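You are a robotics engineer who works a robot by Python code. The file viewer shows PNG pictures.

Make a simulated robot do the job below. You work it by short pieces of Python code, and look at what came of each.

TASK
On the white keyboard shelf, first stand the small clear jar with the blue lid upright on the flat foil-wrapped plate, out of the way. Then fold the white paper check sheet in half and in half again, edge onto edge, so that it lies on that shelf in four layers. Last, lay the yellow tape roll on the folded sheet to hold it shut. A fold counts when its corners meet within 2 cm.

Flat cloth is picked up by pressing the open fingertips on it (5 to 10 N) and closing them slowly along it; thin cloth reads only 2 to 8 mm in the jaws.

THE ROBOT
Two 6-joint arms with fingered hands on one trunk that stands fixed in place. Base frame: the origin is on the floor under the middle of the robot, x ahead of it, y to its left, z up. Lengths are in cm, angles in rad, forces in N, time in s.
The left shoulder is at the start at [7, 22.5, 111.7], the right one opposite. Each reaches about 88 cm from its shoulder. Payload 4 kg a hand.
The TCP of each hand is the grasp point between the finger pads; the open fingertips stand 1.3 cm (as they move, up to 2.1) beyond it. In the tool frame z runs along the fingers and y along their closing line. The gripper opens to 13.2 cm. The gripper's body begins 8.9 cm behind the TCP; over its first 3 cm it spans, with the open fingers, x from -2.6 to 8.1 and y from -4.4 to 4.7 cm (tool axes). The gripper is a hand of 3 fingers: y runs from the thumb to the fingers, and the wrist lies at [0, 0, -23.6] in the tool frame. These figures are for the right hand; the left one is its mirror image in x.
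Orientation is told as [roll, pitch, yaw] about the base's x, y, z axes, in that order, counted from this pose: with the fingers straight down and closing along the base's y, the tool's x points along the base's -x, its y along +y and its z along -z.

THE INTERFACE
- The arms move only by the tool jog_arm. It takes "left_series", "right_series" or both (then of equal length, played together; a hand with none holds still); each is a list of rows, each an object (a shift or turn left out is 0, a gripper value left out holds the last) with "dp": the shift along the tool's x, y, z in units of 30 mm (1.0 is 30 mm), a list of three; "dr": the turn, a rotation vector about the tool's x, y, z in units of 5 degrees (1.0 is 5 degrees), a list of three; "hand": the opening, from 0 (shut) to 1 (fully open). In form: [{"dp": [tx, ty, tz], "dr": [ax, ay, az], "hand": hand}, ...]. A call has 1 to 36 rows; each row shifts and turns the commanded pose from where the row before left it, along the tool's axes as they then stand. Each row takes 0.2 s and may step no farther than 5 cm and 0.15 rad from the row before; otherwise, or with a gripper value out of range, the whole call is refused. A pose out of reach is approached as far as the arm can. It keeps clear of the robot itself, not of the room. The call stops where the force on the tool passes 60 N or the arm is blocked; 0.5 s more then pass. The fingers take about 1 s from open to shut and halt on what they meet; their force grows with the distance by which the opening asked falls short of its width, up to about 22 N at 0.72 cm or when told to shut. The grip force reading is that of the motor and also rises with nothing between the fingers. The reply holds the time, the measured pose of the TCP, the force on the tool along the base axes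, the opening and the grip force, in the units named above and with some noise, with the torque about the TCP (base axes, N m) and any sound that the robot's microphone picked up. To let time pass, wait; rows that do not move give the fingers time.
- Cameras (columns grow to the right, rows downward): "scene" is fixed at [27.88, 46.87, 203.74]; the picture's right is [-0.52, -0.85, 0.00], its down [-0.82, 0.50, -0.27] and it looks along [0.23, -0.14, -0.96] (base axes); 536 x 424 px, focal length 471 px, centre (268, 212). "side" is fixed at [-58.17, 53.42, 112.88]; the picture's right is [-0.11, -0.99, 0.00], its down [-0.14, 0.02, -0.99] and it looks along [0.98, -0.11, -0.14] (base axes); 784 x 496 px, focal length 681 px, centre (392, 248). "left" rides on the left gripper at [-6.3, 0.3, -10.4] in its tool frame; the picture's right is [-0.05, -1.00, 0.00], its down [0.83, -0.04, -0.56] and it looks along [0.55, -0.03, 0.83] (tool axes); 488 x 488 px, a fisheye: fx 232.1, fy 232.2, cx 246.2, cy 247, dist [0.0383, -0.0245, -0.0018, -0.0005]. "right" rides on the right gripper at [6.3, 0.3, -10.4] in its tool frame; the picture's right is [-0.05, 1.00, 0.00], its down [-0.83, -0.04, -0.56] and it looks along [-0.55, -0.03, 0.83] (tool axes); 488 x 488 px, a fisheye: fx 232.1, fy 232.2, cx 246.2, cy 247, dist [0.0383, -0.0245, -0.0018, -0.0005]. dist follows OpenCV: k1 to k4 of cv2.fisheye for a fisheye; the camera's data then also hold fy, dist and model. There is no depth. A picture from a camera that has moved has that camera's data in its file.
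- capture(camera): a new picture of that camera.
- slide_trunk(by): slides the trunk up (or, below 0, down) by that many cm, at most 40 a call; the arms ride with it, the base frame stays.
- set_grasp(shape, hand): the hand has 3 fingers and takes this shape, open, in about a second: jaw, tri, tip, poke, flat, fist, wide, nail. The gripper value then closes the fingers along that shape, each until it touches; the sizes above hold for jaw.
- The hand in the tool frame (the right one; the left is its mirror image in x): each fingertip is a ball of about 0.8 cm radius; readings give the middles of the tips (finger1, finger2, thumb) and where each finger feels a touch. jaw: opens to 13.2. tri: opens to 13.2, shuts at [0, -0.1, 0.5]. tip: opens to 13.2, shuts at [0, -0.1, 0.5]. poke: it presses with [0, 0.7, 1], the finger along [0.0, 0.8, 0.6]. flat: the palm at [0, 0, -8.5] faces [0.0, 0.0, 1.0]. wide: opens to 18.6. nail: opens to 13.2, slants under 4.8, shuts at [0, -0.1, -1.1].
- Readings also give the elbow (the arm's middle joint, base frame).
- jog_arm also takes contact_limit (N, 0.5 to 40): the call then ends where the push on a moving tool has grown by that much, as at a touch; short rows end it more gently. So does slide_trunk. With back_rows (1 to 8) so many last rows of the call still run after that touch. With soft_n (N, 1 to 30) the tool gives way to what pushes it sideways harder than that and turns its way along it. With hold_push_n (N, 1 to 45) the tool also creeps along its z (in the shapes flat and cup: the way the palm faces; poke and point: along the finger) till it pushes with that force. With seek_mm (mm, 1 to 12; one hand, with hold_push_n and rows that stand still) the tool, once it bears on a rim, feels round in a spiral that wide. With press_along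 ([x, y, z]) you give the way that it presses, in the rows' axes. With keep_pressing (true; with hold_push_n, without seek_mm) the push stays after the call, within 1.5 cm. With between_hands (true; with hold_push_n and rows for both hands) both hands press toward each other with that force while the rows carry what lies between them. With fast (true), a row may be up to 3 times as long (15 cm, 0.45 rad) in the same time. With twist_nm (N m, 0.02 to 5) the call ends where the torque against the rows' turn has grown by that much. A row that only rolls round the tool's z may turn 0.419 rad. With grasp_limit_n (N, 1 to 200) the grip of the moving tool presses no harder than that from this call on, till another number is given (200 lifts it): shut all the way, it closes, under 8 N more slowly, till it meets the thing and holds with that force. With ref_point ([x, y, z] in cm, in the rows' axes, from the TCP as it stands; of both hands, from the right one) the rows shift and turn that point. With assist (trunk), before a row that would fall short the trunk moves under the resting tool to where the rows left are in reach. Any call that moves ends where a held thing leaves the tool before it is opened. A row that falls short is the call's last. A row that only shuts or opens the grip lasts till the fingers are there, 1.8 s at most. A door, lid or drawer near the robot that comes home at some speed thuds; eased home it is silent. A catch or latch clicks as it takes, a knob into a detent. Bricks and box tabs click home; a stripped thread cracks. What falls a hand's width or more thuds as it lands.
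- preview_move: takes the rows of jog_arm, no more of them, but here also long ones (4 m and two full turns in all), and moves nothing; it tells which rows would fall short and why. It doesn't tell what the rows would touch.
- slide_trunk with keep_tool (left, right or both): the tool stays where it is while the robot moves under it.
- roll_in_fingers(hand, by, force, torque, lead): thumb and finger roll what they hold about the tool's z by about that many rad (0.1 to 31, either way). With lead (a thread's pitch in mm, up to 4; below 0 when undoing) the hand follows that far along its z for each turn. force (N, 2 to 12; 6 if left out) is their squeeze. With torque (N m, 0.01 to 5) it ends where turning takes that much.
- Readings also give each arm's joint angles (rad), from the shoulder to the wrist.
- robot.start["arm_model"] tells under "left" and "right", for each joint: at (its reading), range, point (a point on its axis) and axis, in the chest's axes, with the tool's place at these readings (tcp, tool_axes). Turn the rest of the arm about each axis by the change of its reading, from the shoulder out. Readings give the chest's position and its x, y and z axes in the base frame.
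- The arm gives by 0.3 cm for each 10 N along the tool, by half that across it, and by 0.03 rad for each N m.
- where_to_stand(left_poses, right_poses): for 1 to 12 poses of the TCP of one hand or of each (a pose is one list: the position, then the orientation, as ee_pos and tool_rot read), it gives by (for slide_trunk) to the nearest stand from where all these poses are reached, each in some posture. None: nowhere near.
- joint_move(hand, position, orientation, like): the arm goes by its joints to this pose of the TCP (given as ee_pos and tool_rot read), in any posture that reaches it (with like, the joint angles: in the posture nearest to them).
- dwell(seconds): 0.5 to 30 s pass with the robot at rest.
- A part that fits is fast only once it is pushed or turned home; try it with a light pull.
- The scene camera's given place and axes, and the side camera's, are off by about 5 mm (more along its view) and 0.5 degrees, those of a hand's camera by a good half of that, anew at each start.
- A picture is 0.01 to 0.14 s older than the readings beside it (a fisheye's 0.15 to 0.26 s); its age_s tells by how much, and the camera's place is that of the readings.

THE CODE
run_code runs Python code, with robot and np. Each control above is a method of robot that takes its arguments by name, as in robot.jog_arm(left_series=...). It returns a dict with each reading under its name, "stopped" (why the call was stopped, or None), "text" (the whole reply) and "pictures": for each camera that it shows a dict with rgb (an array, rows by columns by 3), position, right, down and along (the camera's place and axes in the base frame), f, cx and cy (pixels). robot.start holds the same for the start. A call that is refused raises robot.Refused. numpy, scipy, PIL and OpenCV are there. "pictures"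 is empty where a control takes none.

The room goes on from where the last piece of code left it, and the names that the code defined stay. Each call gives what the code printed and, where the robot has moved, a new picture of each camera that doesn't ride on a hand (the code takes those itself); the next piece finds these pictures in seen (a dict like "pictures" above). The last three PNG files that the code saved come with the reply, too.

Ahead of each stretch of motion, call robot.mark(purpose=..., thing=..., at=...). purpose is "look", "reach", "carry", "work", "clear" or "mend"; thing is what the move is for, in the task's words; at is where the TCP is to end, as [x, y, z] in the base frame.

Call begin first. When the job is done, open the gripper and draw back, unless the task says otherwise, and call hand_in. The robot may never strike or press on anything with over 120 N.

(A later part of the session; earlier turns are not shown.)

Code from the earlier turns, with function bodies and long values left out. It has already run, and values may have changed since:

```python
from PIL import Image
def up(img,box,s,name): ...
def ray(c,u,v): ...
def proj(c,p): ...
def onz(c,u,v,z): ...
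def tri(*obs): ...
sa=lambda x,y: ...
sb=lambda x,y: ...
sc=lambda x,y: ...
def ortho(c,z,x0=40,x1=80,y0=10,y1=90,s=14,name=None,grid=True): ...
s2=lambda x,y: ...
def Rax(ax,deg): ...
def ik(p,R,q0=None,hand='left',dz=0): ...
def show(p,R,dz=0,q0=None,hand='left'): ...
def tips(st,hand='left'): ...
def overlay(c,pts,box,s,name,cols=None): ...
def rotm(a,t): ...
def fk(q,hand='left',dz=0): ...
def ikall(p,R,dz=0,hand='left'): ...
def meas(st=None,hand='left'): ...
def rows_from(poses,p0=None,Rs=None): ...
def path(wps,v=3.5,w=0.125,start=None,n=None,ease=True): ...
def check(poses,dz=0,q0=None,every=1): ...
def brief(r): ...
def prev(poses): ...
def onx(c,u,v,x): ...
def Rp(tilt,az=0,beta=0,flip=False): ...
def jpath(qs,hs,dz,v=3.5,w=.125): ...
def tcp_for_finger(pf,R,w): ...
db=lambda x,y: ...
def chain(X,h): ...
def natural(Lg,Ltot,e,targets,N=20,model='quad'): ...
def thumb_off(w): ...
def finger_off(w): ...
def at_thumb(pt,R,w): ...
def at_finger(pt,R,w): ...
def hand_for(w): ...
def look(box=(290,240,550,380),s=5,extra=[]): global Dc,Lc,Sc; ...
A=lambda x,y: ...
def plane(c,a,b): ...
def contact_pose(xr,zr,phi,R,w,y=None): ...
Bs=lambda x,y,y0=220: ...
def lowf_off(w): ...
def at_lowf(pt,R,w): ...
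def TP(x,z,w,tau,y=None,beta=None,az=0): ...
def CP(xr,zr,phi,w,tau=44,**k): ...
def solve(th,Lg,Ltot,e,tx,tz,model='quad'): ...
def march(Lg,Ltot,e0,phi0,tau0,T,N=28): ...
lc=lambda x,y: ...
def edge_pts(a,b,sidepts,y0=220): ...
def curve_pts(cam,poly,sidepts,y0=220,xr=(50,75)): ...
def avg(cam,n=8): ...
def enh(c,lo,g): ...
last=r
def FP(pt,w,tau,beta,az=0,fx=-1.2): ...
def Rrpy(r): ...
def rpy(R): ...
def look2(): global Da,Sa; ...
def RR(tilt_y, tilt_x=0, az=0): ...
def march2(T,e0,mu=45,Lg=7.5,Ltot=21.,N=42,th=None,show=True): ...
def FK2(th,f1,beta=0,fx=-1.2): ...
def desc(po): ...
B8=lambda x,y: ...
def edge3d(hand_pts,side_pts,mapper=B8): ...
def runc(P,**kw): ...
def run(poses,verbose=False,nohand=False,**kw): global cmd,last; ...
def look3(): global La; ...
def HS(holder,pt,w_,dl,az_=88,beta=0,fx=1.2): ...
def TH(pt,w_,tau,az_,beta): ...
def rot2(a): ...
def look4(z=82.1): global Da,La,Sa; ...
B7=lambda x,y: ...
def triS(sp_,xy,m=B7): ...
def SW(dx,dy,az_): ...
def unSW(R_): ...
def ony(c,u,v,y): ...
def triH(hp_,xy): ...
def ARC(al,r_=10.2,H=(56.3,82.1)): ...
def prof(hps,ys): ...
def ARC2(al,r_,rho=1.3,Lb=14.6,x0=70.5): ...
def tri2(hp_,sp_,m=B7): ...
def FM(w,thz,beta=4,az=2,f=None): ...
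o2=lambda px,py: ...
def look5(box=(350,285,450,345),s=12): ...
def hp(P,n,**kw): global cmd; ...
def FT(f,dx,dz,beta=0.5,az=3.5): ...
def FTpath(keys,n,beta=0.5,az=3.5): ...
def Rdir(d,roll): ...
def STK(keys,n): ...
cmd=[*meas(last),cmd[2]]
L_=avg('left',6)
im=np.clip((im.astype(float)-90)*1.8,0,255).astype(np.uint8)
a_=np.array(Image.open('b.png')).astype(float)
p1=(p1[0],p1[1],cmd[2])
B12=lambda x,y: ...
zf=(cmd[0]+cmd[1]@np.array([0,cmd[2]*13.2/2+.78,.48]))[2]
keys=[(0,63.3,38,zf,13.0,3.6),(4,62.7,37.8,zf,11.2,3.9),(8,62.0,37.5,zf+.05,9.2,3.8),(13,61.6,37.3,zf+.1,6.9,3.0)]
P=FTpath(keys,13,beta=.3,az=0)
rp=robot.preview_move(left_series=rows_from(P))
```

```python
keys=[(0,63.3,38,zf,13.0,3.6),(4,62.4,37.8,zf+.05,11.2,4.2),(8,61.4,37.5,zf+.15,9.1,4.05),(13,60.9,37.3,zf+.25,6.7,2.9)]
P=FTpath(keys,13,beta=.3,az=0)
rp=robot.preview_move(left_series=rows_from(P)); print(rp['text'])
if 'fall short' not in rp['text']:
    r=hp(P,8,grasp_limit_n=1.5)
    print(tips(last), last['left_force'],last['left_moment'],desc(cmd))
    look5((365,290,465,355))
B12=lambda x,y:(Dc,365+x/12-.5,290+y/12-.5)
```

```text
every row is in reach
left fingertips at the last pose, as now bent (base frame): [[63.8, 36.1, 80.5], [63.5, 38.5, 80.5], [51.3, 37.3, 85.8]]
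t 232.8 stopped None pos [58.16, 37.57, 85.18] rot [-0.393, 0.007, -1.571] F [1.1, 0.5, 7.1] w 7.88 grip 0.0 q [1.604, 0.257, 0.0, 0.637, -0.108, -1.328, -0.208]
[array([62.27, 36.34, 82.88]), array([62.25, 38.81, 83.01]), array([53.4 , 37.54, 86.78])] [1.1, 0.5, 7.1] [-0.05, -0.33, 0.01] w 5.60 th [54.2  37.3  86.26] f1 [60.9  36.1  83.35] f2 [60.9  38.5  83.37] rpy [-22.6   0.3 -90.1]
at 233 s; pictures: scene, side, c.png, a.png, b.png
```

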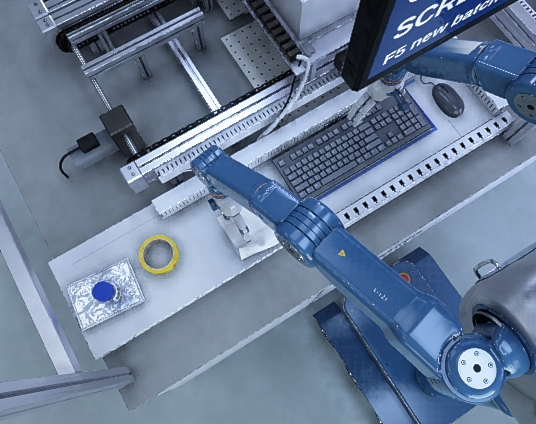

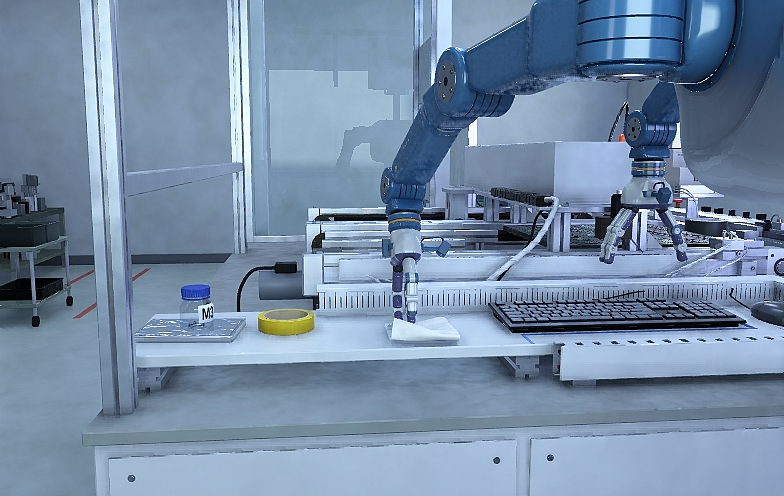

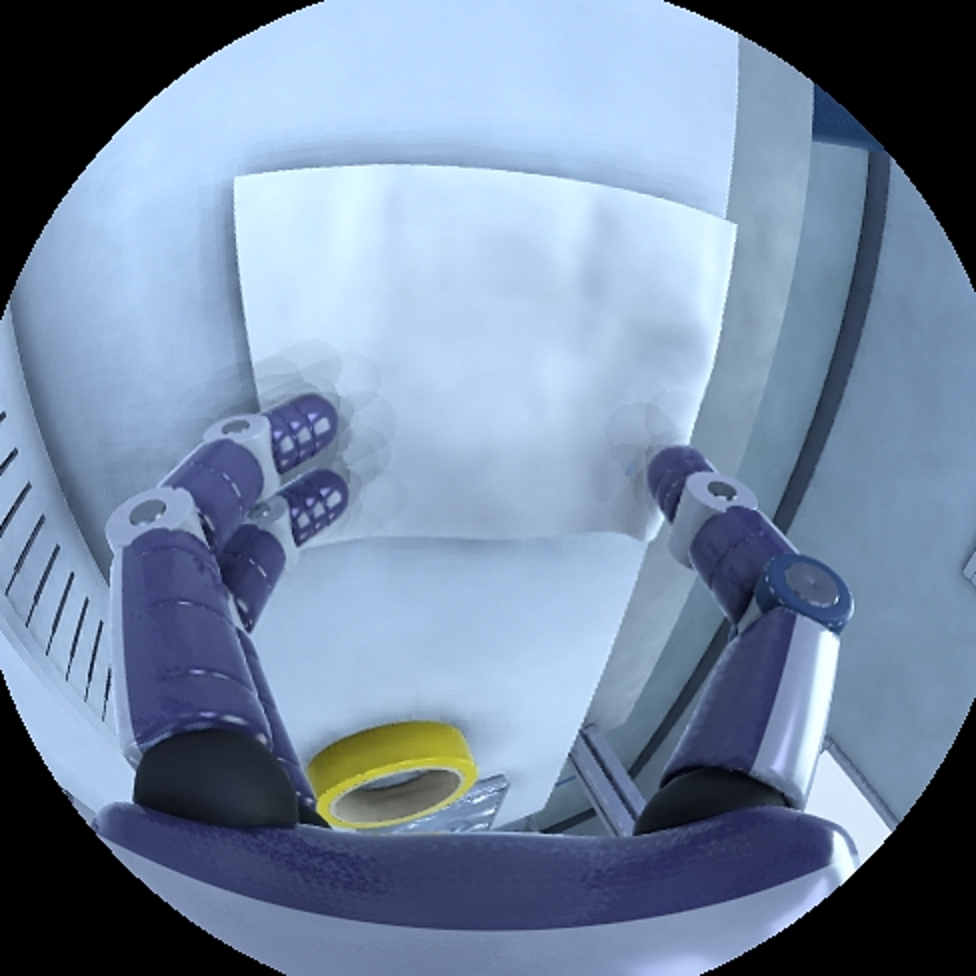

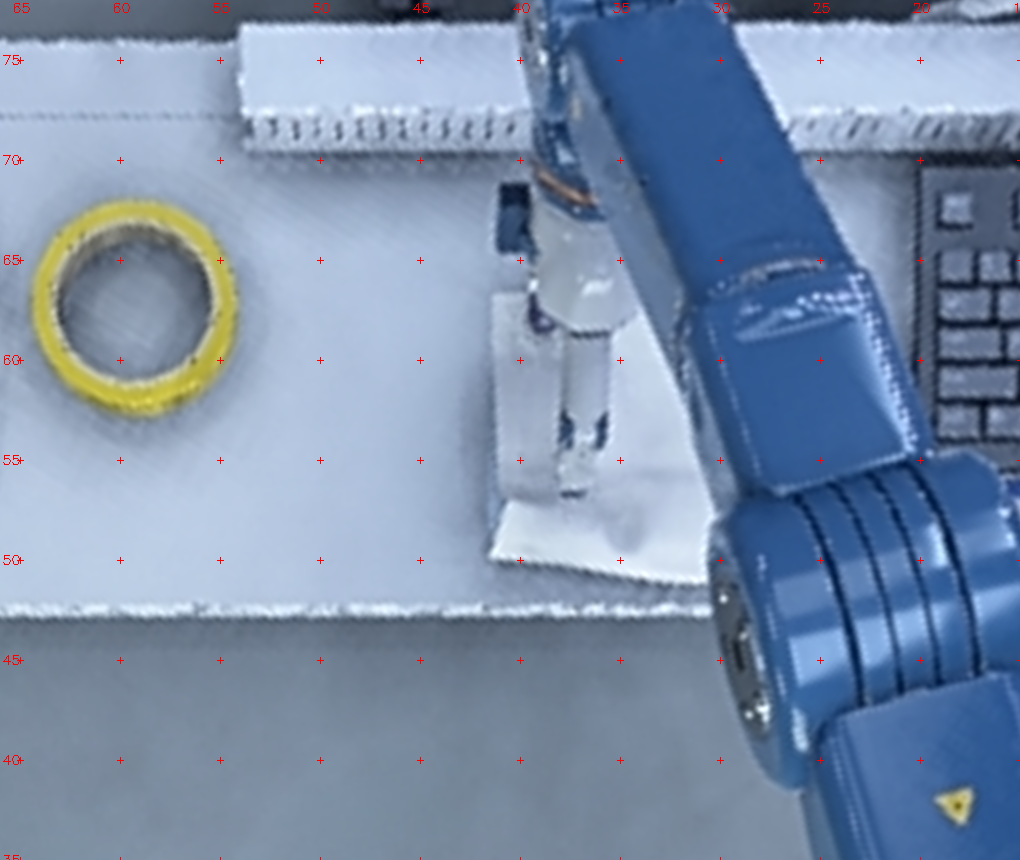

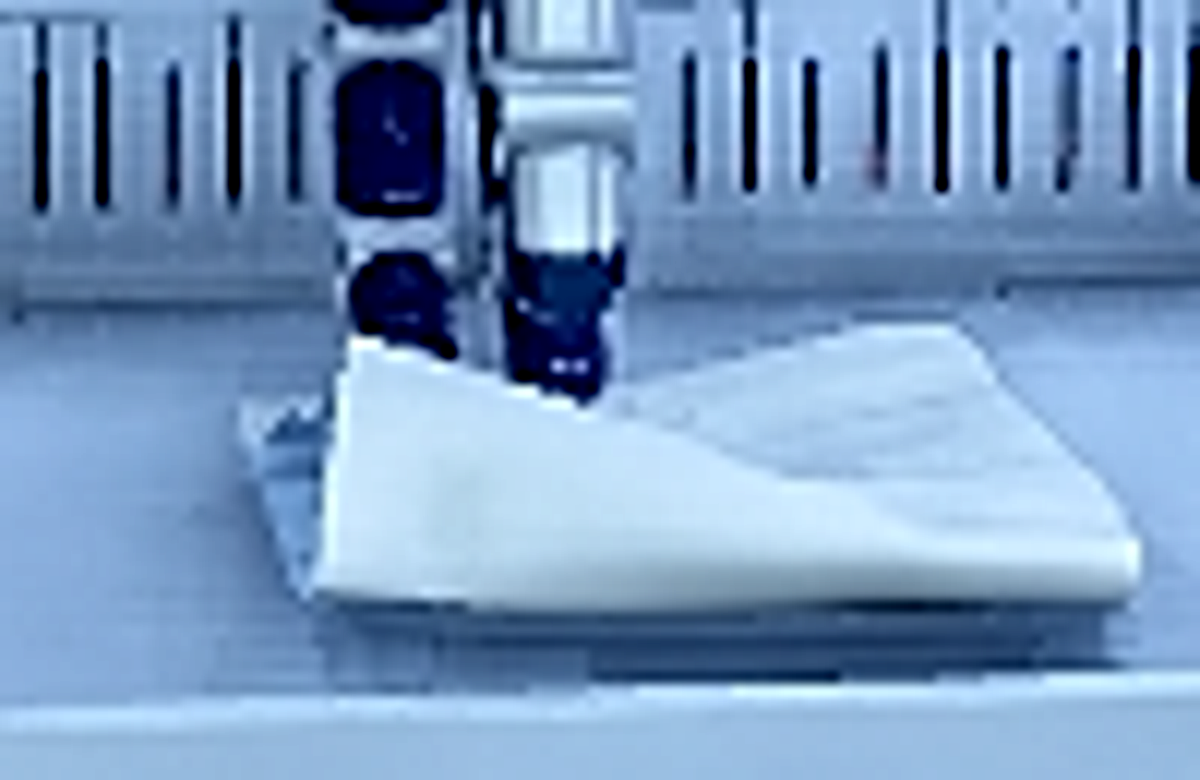

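```python
print([l for l in r['text'].splitlines() if not l.startswith(('left_','right_','chest'))])
def cmdpose():
    """commanded pose, from the preview of a row of zeros"""
    import re
    t_=robot.preview_move(left_series=[{'dp':[0,0,0]}])['text']
    pts=np.array(eval(re.search(r'\(base frame\): (\[\[.*?\]\])',t_).group(1)))
    loc=np.array(last['left_fingertips'])
    return pts,loc
pts,loc=cmdpose(); print(pts,loc)
for i in (7,8,9): print(i,desc(P[i]), [ (P[i][0]+P[i][1]@l).round(1) for l in loc])
```

```text
['time: 232.8', 'left hand out of reach, approached as far as the arm can: row 9 (row 9: the arm is stretched; short by 0.1 cm and 0.0 rad)', "left joints allow a turn about the tool's z of: [0.0, 0.0]", 'trunk travel left (down, up): [-79.1, 4.9]']
[[61.2 36.3 82.1]
 [61.1 38.7 82.2]
 [52.6 37.4 86. ]] [[-1.25  4.67  0.54]
 [ 1.23  4.61  0.45]
 [-0.02 -5.01  0.35]]
7 w 8.26 th [52.3 37.5 86.8] f1 [61.4  36.3  82.75] f2 [61.4  38.7  82.76] rpy [-23.4   0.3 -90.1] [array([61.2, 36.3, 82.8]), array([61.1, 38.7, 82.9]), array([52.3, 37.5, 86.8])]
8 w 7.76 th [52.66 37.45 86.72] f1 [61.26 36.25 82.77] f2 [61.26 38.65 82.78] rpy [-24.    0.3 -90.1] [array([61.2, 36.2, 82.7]), array([61.2, 38.7, 82.8]), array([52.5, 37.4, 86.8])]
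9 w 7.24 th [53.01 37.4  86.56] f1 [61.12 36.2  82.79] f2 [61.13 38.6  82.8 ] rpy [-24.2   0.3 -90.1] [array([61.3, 36.2, 82.6]), array([61.3, 38.6, 82.7]), array([52.6, 37.4, 86.8])]
at 233 s; pictures: scene, side
```

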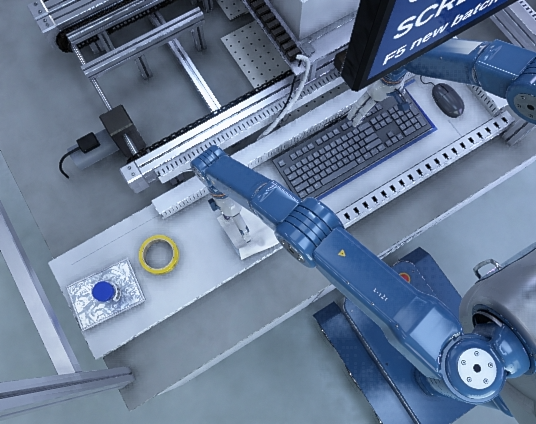

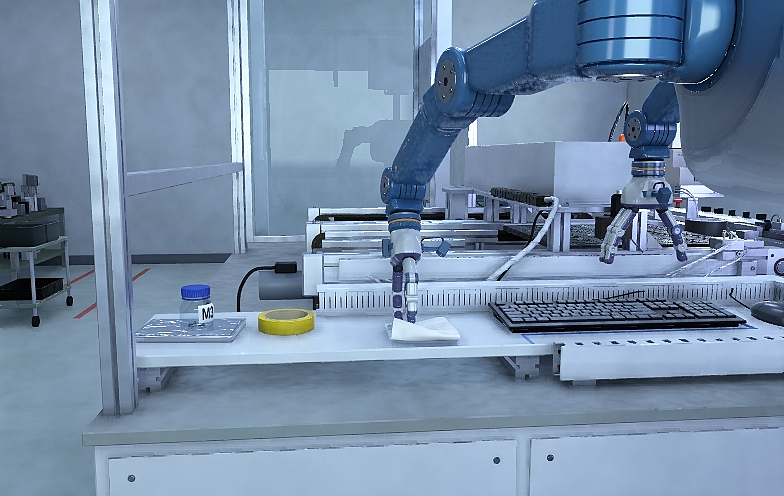

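```python
cmd=[P[8][0].copy(),P[8][1],P[8][2]]; zf=82.78
keys=[(0,61.26,37.45,zf,8.6,3.95),(3,61.1,37.45,zf,7.5,3.05),(6,61.2,37.5,zf,6.4,2.35)]
P=FTpath(keys,6,beta=.3,az=0); print([round(float(p[2]*13.2),1) for p in P])
w_=P[-1][2]*13.2+1.7
keys=[(0,61.2,37.5,zf,6.4,2.35),(3,62.1,37.6,zf,np.sqrt(w_**2-1.5**2),1.5),(8,64.2,37.9,zf,np.sqrt(w_**2-.55**2),.55)]
P2=[(p[0],p[1],P[-1][2]) for p in FTpath(keys,8,beta=.3,az=0)]
rp=robot.preview_move(left_series=rows_from(P+P2)); print(rp['text'])
if 'fall short' not in rp['text']:
    r=hp(P,10,grasp_limit_n=1.5)
    print(tips(last), last['left_force'], 'out of reach' in r['text'])
    if 'out of reach' not in r['text']:
        r=hp(P2,14,nohand=True)
        print(tips(last), last['left_force'],last['left_moment'],desc(cmd))
    look5((360,290,460,350))
B12=lambda x,y:(Dc,360+x/12-.5,290+y/12-.5)
```

```text
[7.3, 6.8, 6.4, 6.0, 5.5, 5.1]
every row is in reach
left fingertips at the last pose, as now bent (base frame): [[65.4, 36.7, 82.0], [65.3, 39.1, 82.1], [56.1, 37.9, 82.7]]
t 234.6 stopped None pos [59.06, 37.48, 84.2] rot [-0.324, 0.008, -1.571] F [0.3, -0.6, 7.2] w 5.04 grip 0.1 q [1.642, 0.26, 0.0, 0.728, -0.11, -1.206, -0.201]
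[array([61.8 , 36.33, 82.81]), array([61.73, 38.7 , 82.79]), array([55.56, 37.45, 84.93])] [0.3, -0.6, 7.2] False
t 236.7 stopped None pos [61.89, 38.11, 83.56] rot [-0.024, 0.018, -1.569] F [1.0, -0.6, 12.3] w 5.18 grip 1.8 q [1.799, 0.307, 0.0, 1.054, -0.127, -0.74, -0.204]
[array([65.42, 36.94, 83.  ]), array([65.42, 39.32, 83.04]), array([58.58, 38.06, 83.3 ])] [1.0, -0.6, 12.3] [-0.03, -0.42, -0.01] w 5.12 th [57.4  37.9  83.41] f1 [64.2  36.7  82.85] f2 [64.2  39.1  82.87] rpy [ -3.8   0.3 -90. ]
at 237 s; pictures: scene, side, c.png, a.png, b.png
```

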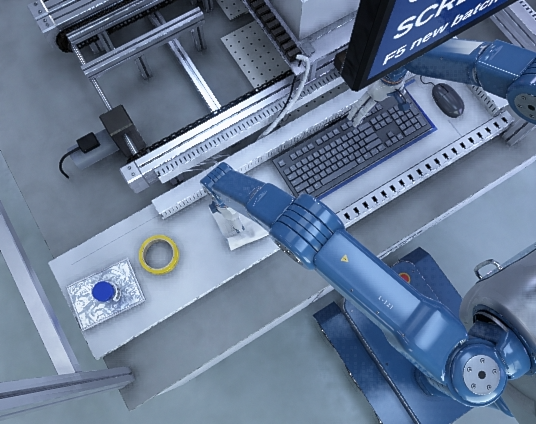

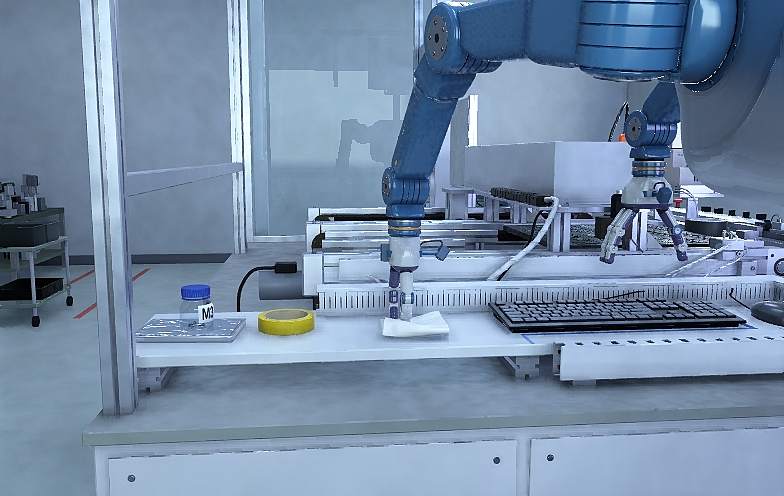

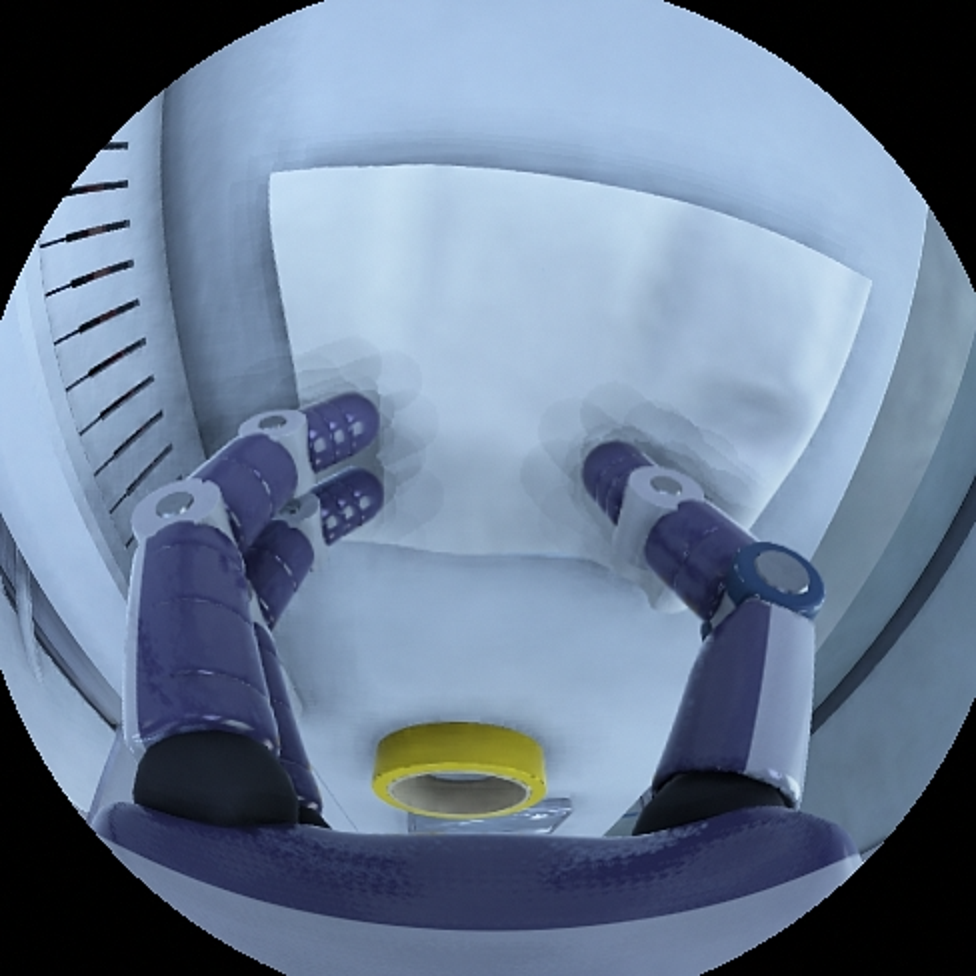

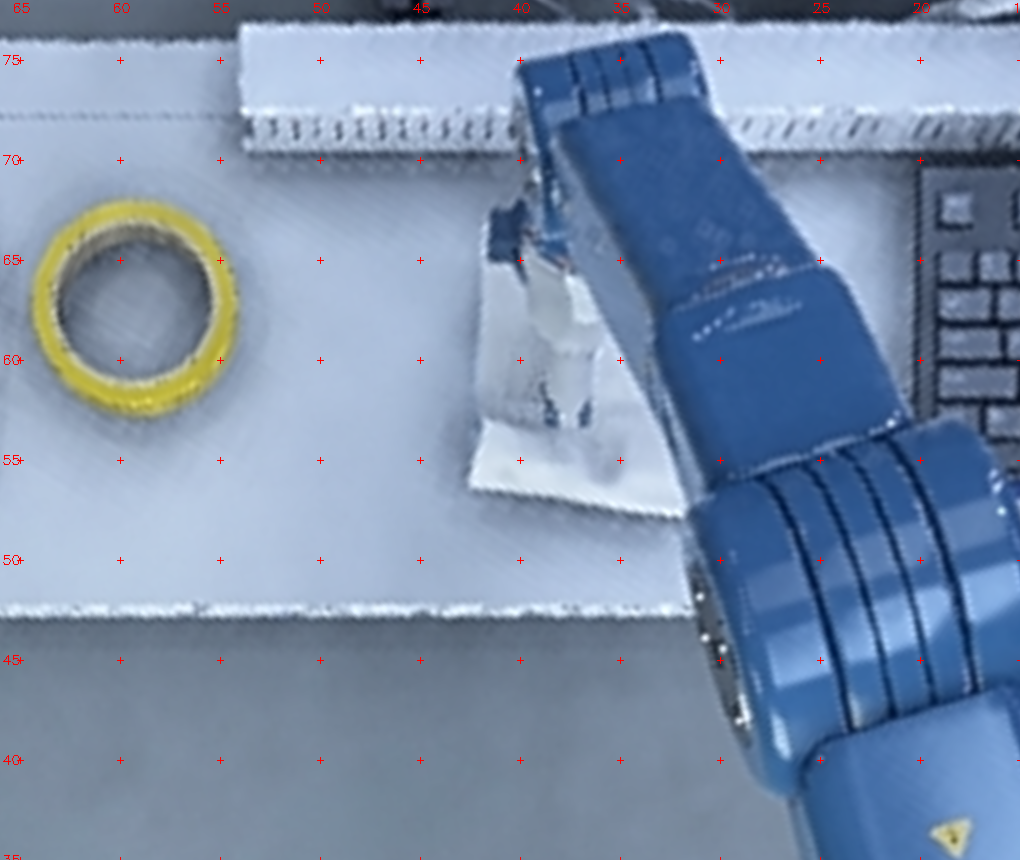

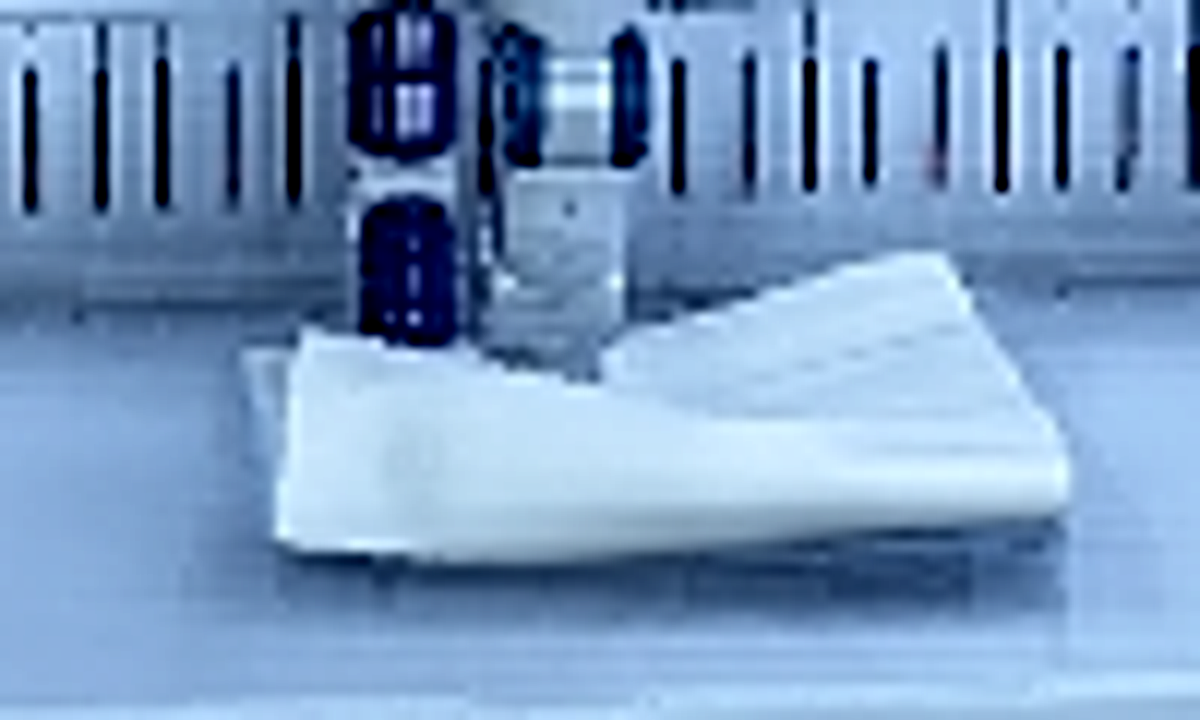

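```python
zf=(cmd[0]+cmd[1]@np.array([0,cmd[2]*13.2/2+.78,.48]))[2]
robot.mark(purpose='work',thing='white paper check sheet (second fold)',at=[58.5,37.9,83.5])
keys=[(0,64.2,37.9,zf,6.8,.55),(2,64.5,37.9,zf,7.4,.5),(7,65.2,37.9,zf,9.7,.55)]
P=FTpath(keys,7,beta=.3,az=0)
r=hp(P,17,grasp_limit_n=1)
print(tips(last), last['left_force'],last['left_moment'],last['left_fingertips'], 'out of reach' in r['text'])
look5((360,290,460,350))
```

```text
t 238.6 stopped None pos [61.32, 38.08, 83.34] rot [0.001, 0.009, -1.567] F [2.5, 2.3, 20.8] w 8.11 grip 0.0 q [1.822, 0.321, 0.0, 1.114, -0.131, -0.681, -0.209]
[array([65.77, 36.86, 82.76]), array([66.93, 39.3 , 82.87]), array([56.9 , 38.03, 82.9 ])] [2.5, 2.3, 20.8] [-0.13, -0.46, 0.07] [[-1.24, 4.44, 0.57], [1.19, 5.61, 0.49], [-0.04, -4.42, 0.44]] False
at 239 s; pictures: scene, side, c.png, a.png, b.png
```

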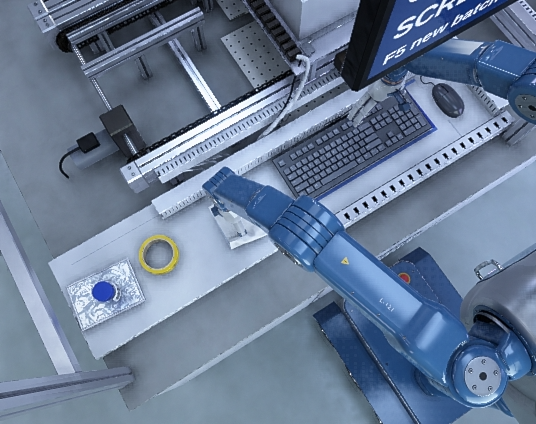

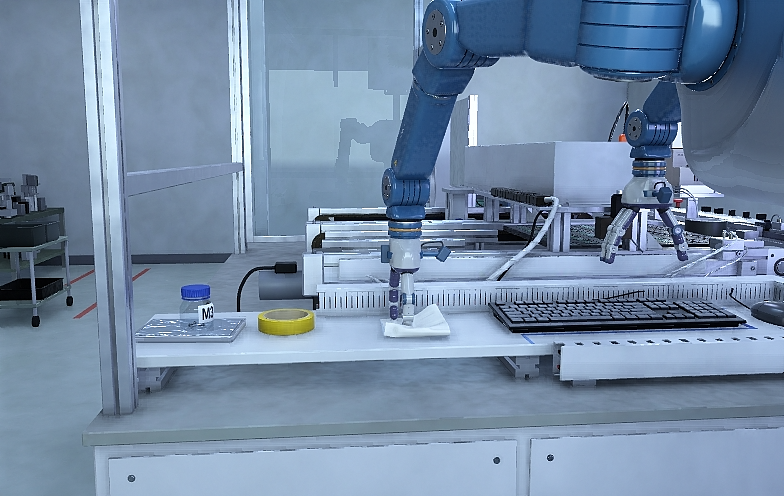

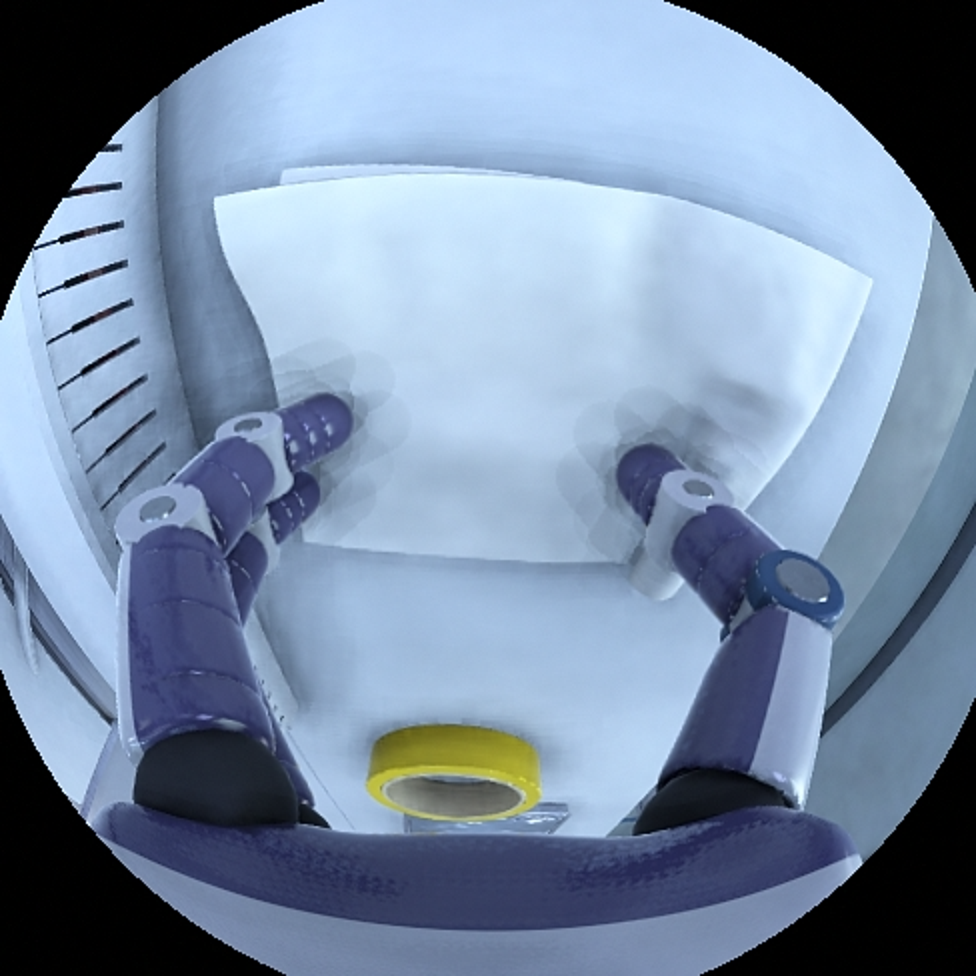

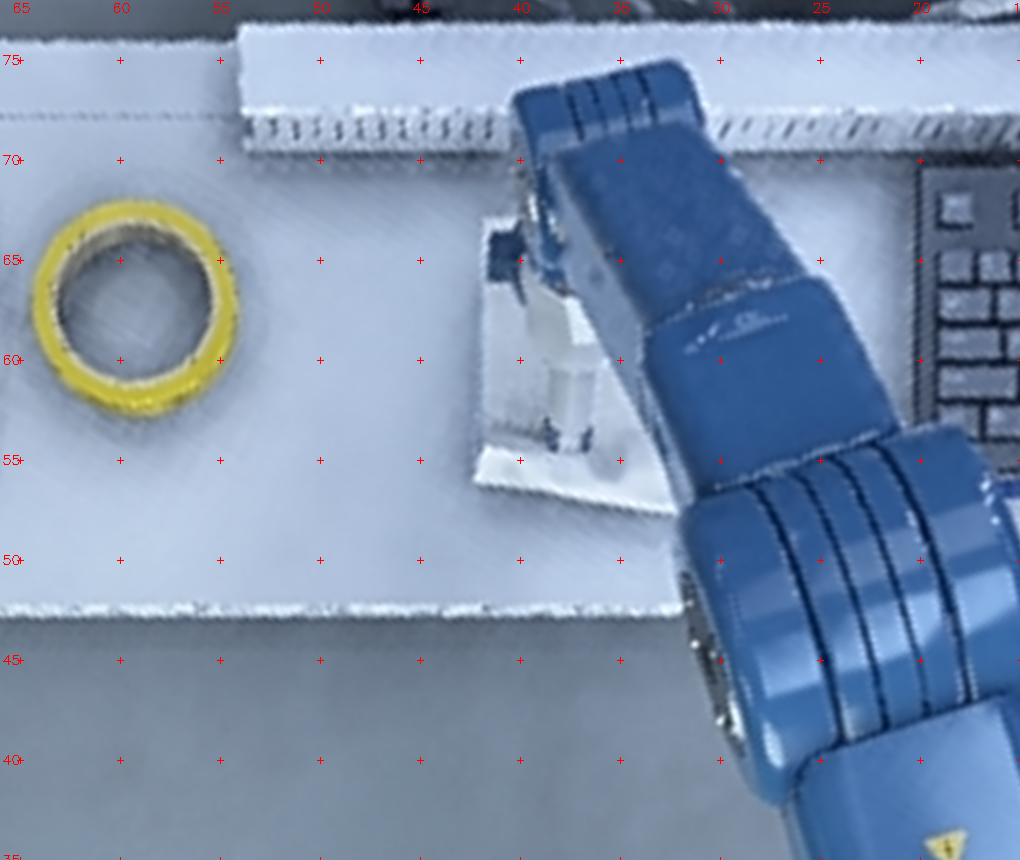

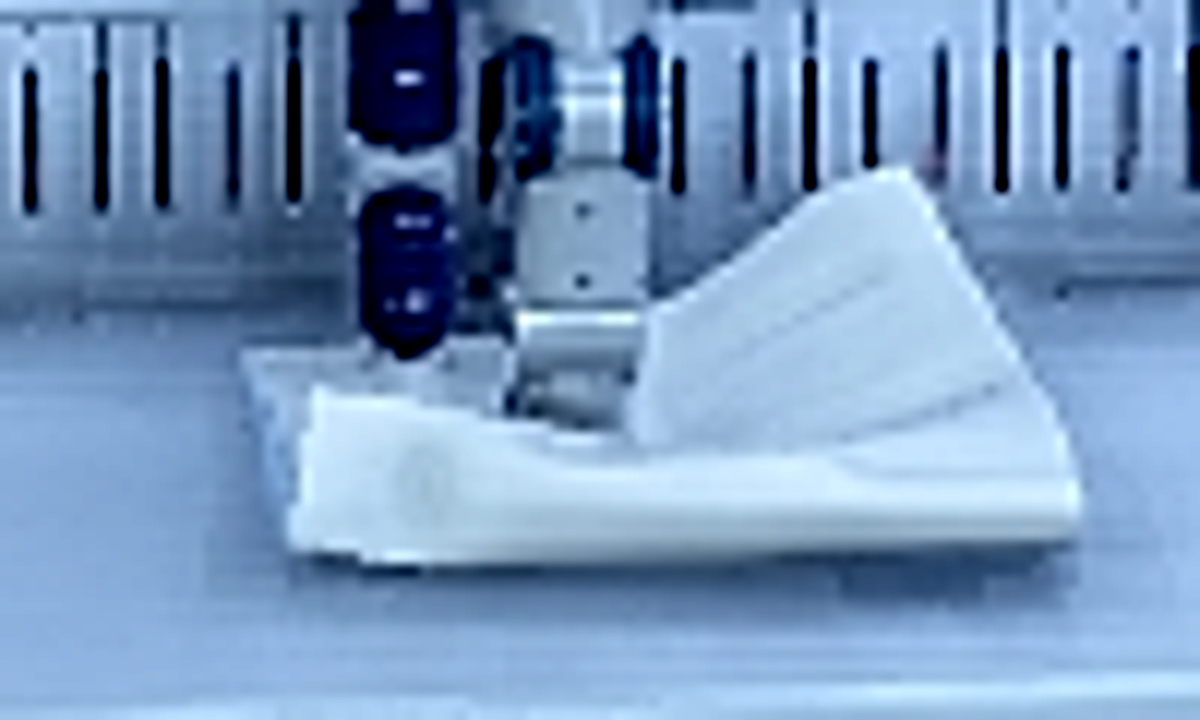

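```python
print('base far right',onz(*lc(284,169),82.1))
print('flap far right',tri2((214,198),(905,168),B12))
print('flap far left',triS((243,352),o2(484,219),B12))
print('fold right',tri2((873,281),(1080,490),B12))
print('fold left',triS((291,535),o2(474,483),B12))
print('peak left',triS((316,392),o2(484,450),B12))
L_=avg('left',6)
ortho(L_,82.3,49,71,27,47,46,'c.png'); a_=np.array(Image.open('c.png')).astype(float); Image.fromarray(np.clip((a_-110)*1.9,0,255).astype(np.uint8)).save('c.png')
im=ortho(avg('scene',8),82.1,49,71,27,47,46); im=np.clip((im.astype(float)-110)*2.0,0,255).astype(np.uint8); Image.fromarray(im).save('a.png')
overlay(avg('side',8),[],(374,310,424,344),24,'b.png'); a_=np.array(Image.open('b.png')).astype(float); Image.fromarray(np.clip((a_-130)*2.2,0,255).astype(np.uint8)).save('b.png')
```

```text
base far right [66.81 30.26 82.1 ]
flap far right (array([67.23, 30.91, 84.77]), np.float64(0.12))
flap far left (array([67.26, 41.8 , 82.08]), np.float64(0.2))
fold right (array([51.79, 31.31, 83.6 ]), np.float64(0.02))
fold left (array([53.92, 42.32, 82.71]), np.float64(0.12))
peak left (array([55.16, 41.9 , 84.47]), np.float64(0.18))
at 239 s; pictures: c.png, a.png, b.png
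```

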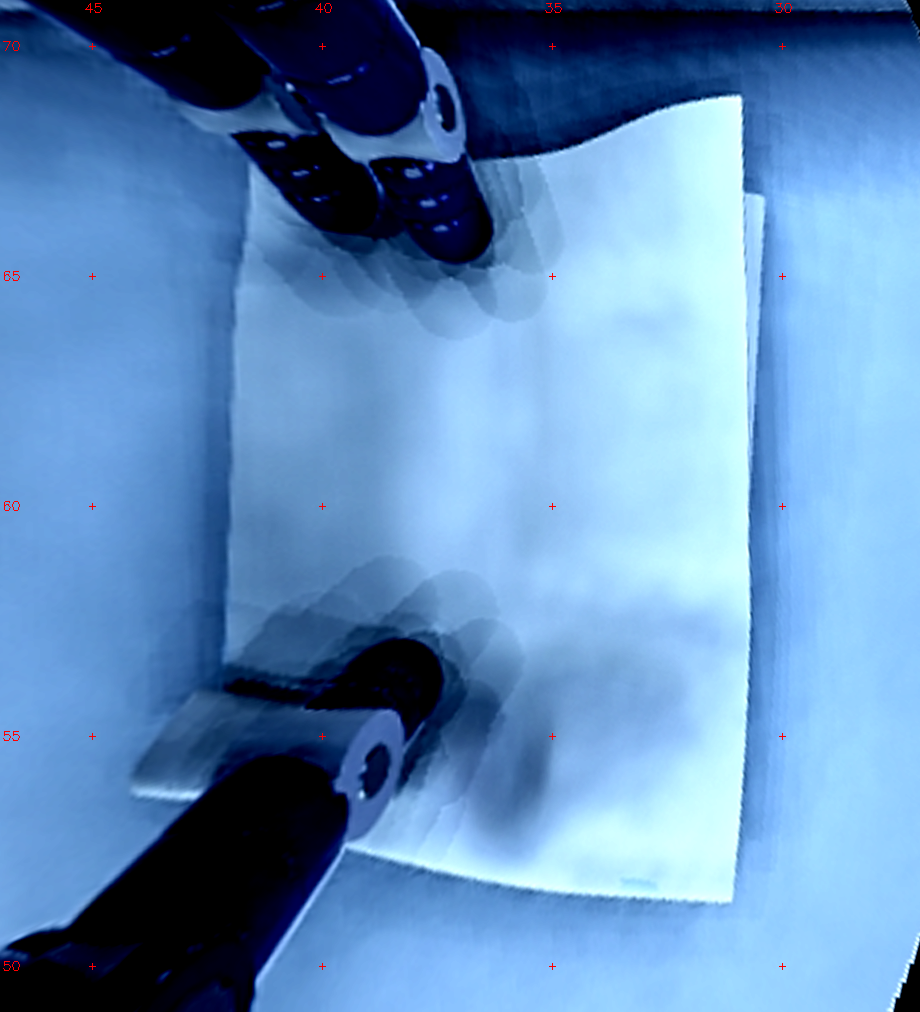

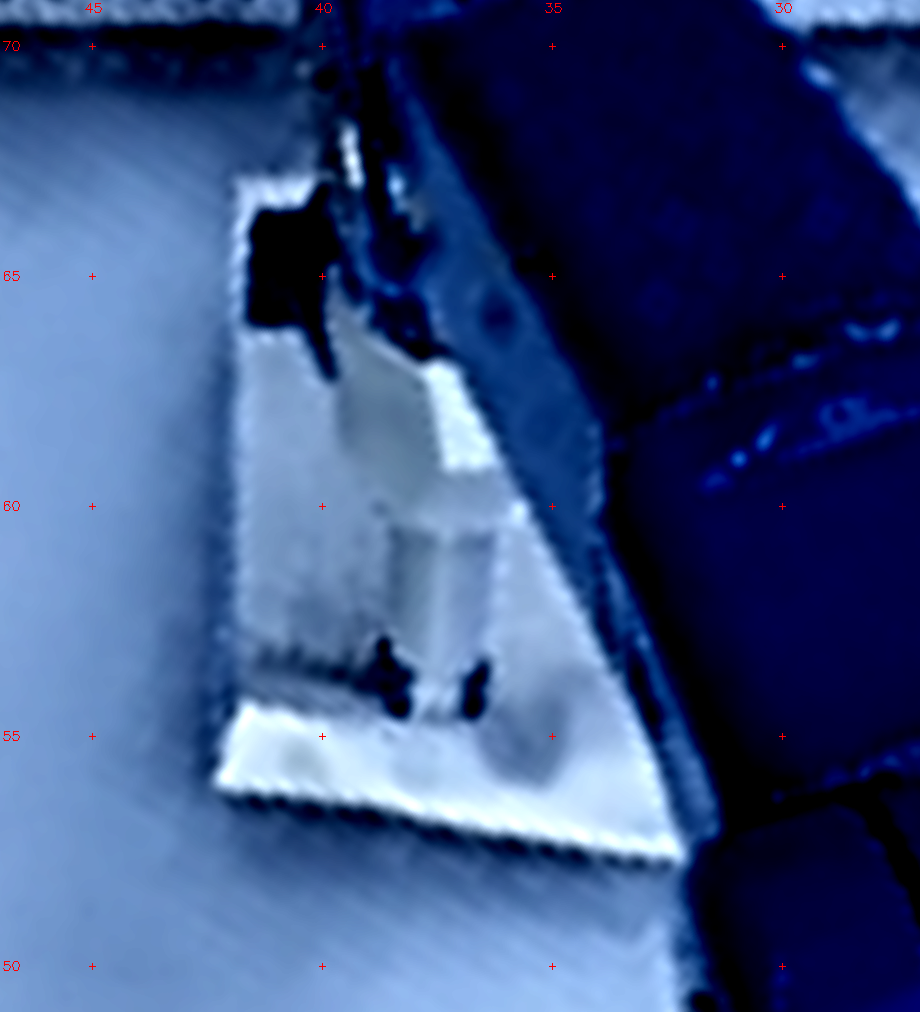

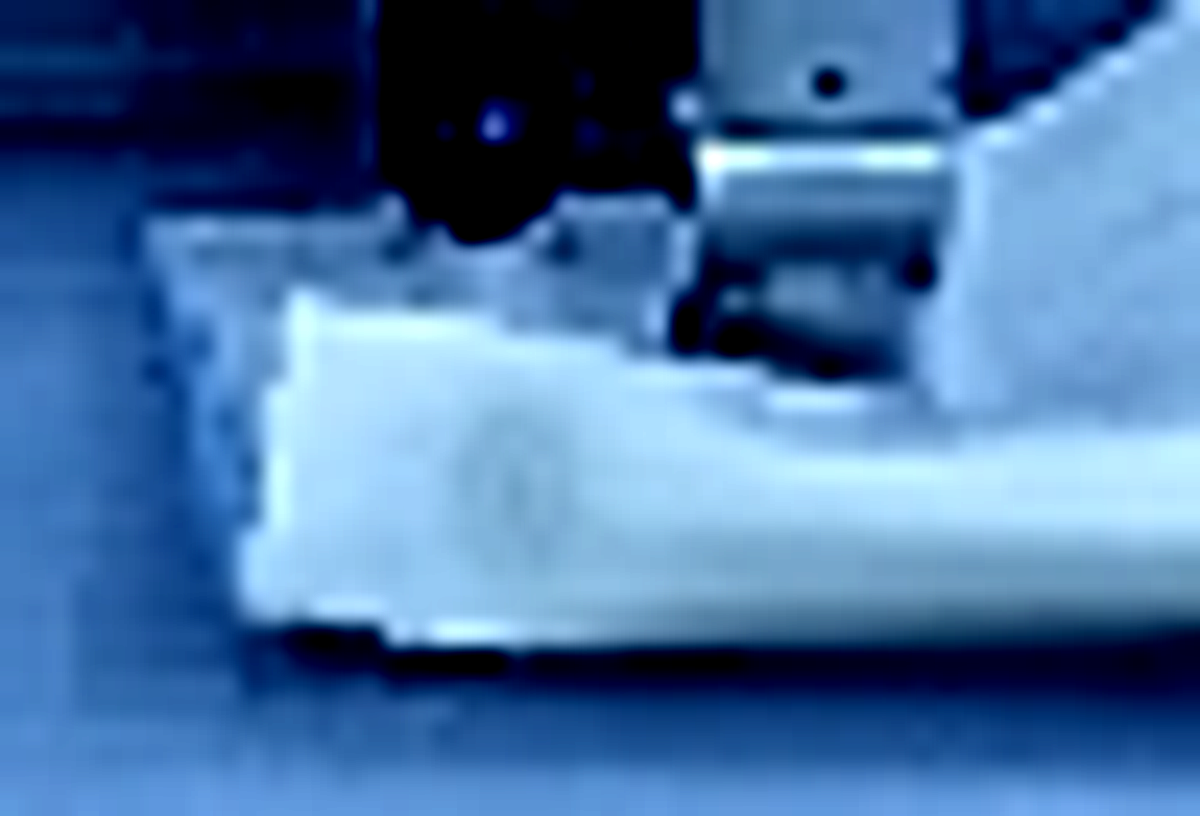

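```python
zf=(cmd[0]+cmd[1]@np.array([0,cmd[2]*13.2/2+.78,.48]))[2]
keys=[(0,65.2,37.9,zf,9.7,.55),(2,65.2,37.9,zf,9.72,.95),(7,65.2,37.9,zf,11.0,1.1)]
P=FTpath(keys,7,beta=.3,az=0)
r=hp(P,15,grasp_limit_n=1)
print(tips(last), last['left_force'],last['left_moment'],last['left_fingertips'], 'out of reach' in r['text'])
look5((360,290,460,350))
```

```text
t 241.3 stopped None pos [60.89, 38.07, 83.59] rot [-0.034, 0.017, -1.571] F [-2.4, -1.0, 15.1] w 9.17 grip 0.0 q [1.815, 0.316, 0.0, 1.091, -0.145, -0.73, -0.197]
[array([66.43, 36.79, 82.93]), array([65.5 , 39.32, 82.81]), array([54.95, 38.1 , 83.38])] [-2.4, -1.0, 15.1] [0.16, -0.59, -0.04] [[-1.29, 5.56, 0.45], [1.24, 4.63, 0.64], [0.03, -5.93, 0.41]] False
at 241 s; pictures: scene, side, c.png, a.png, b.png
```

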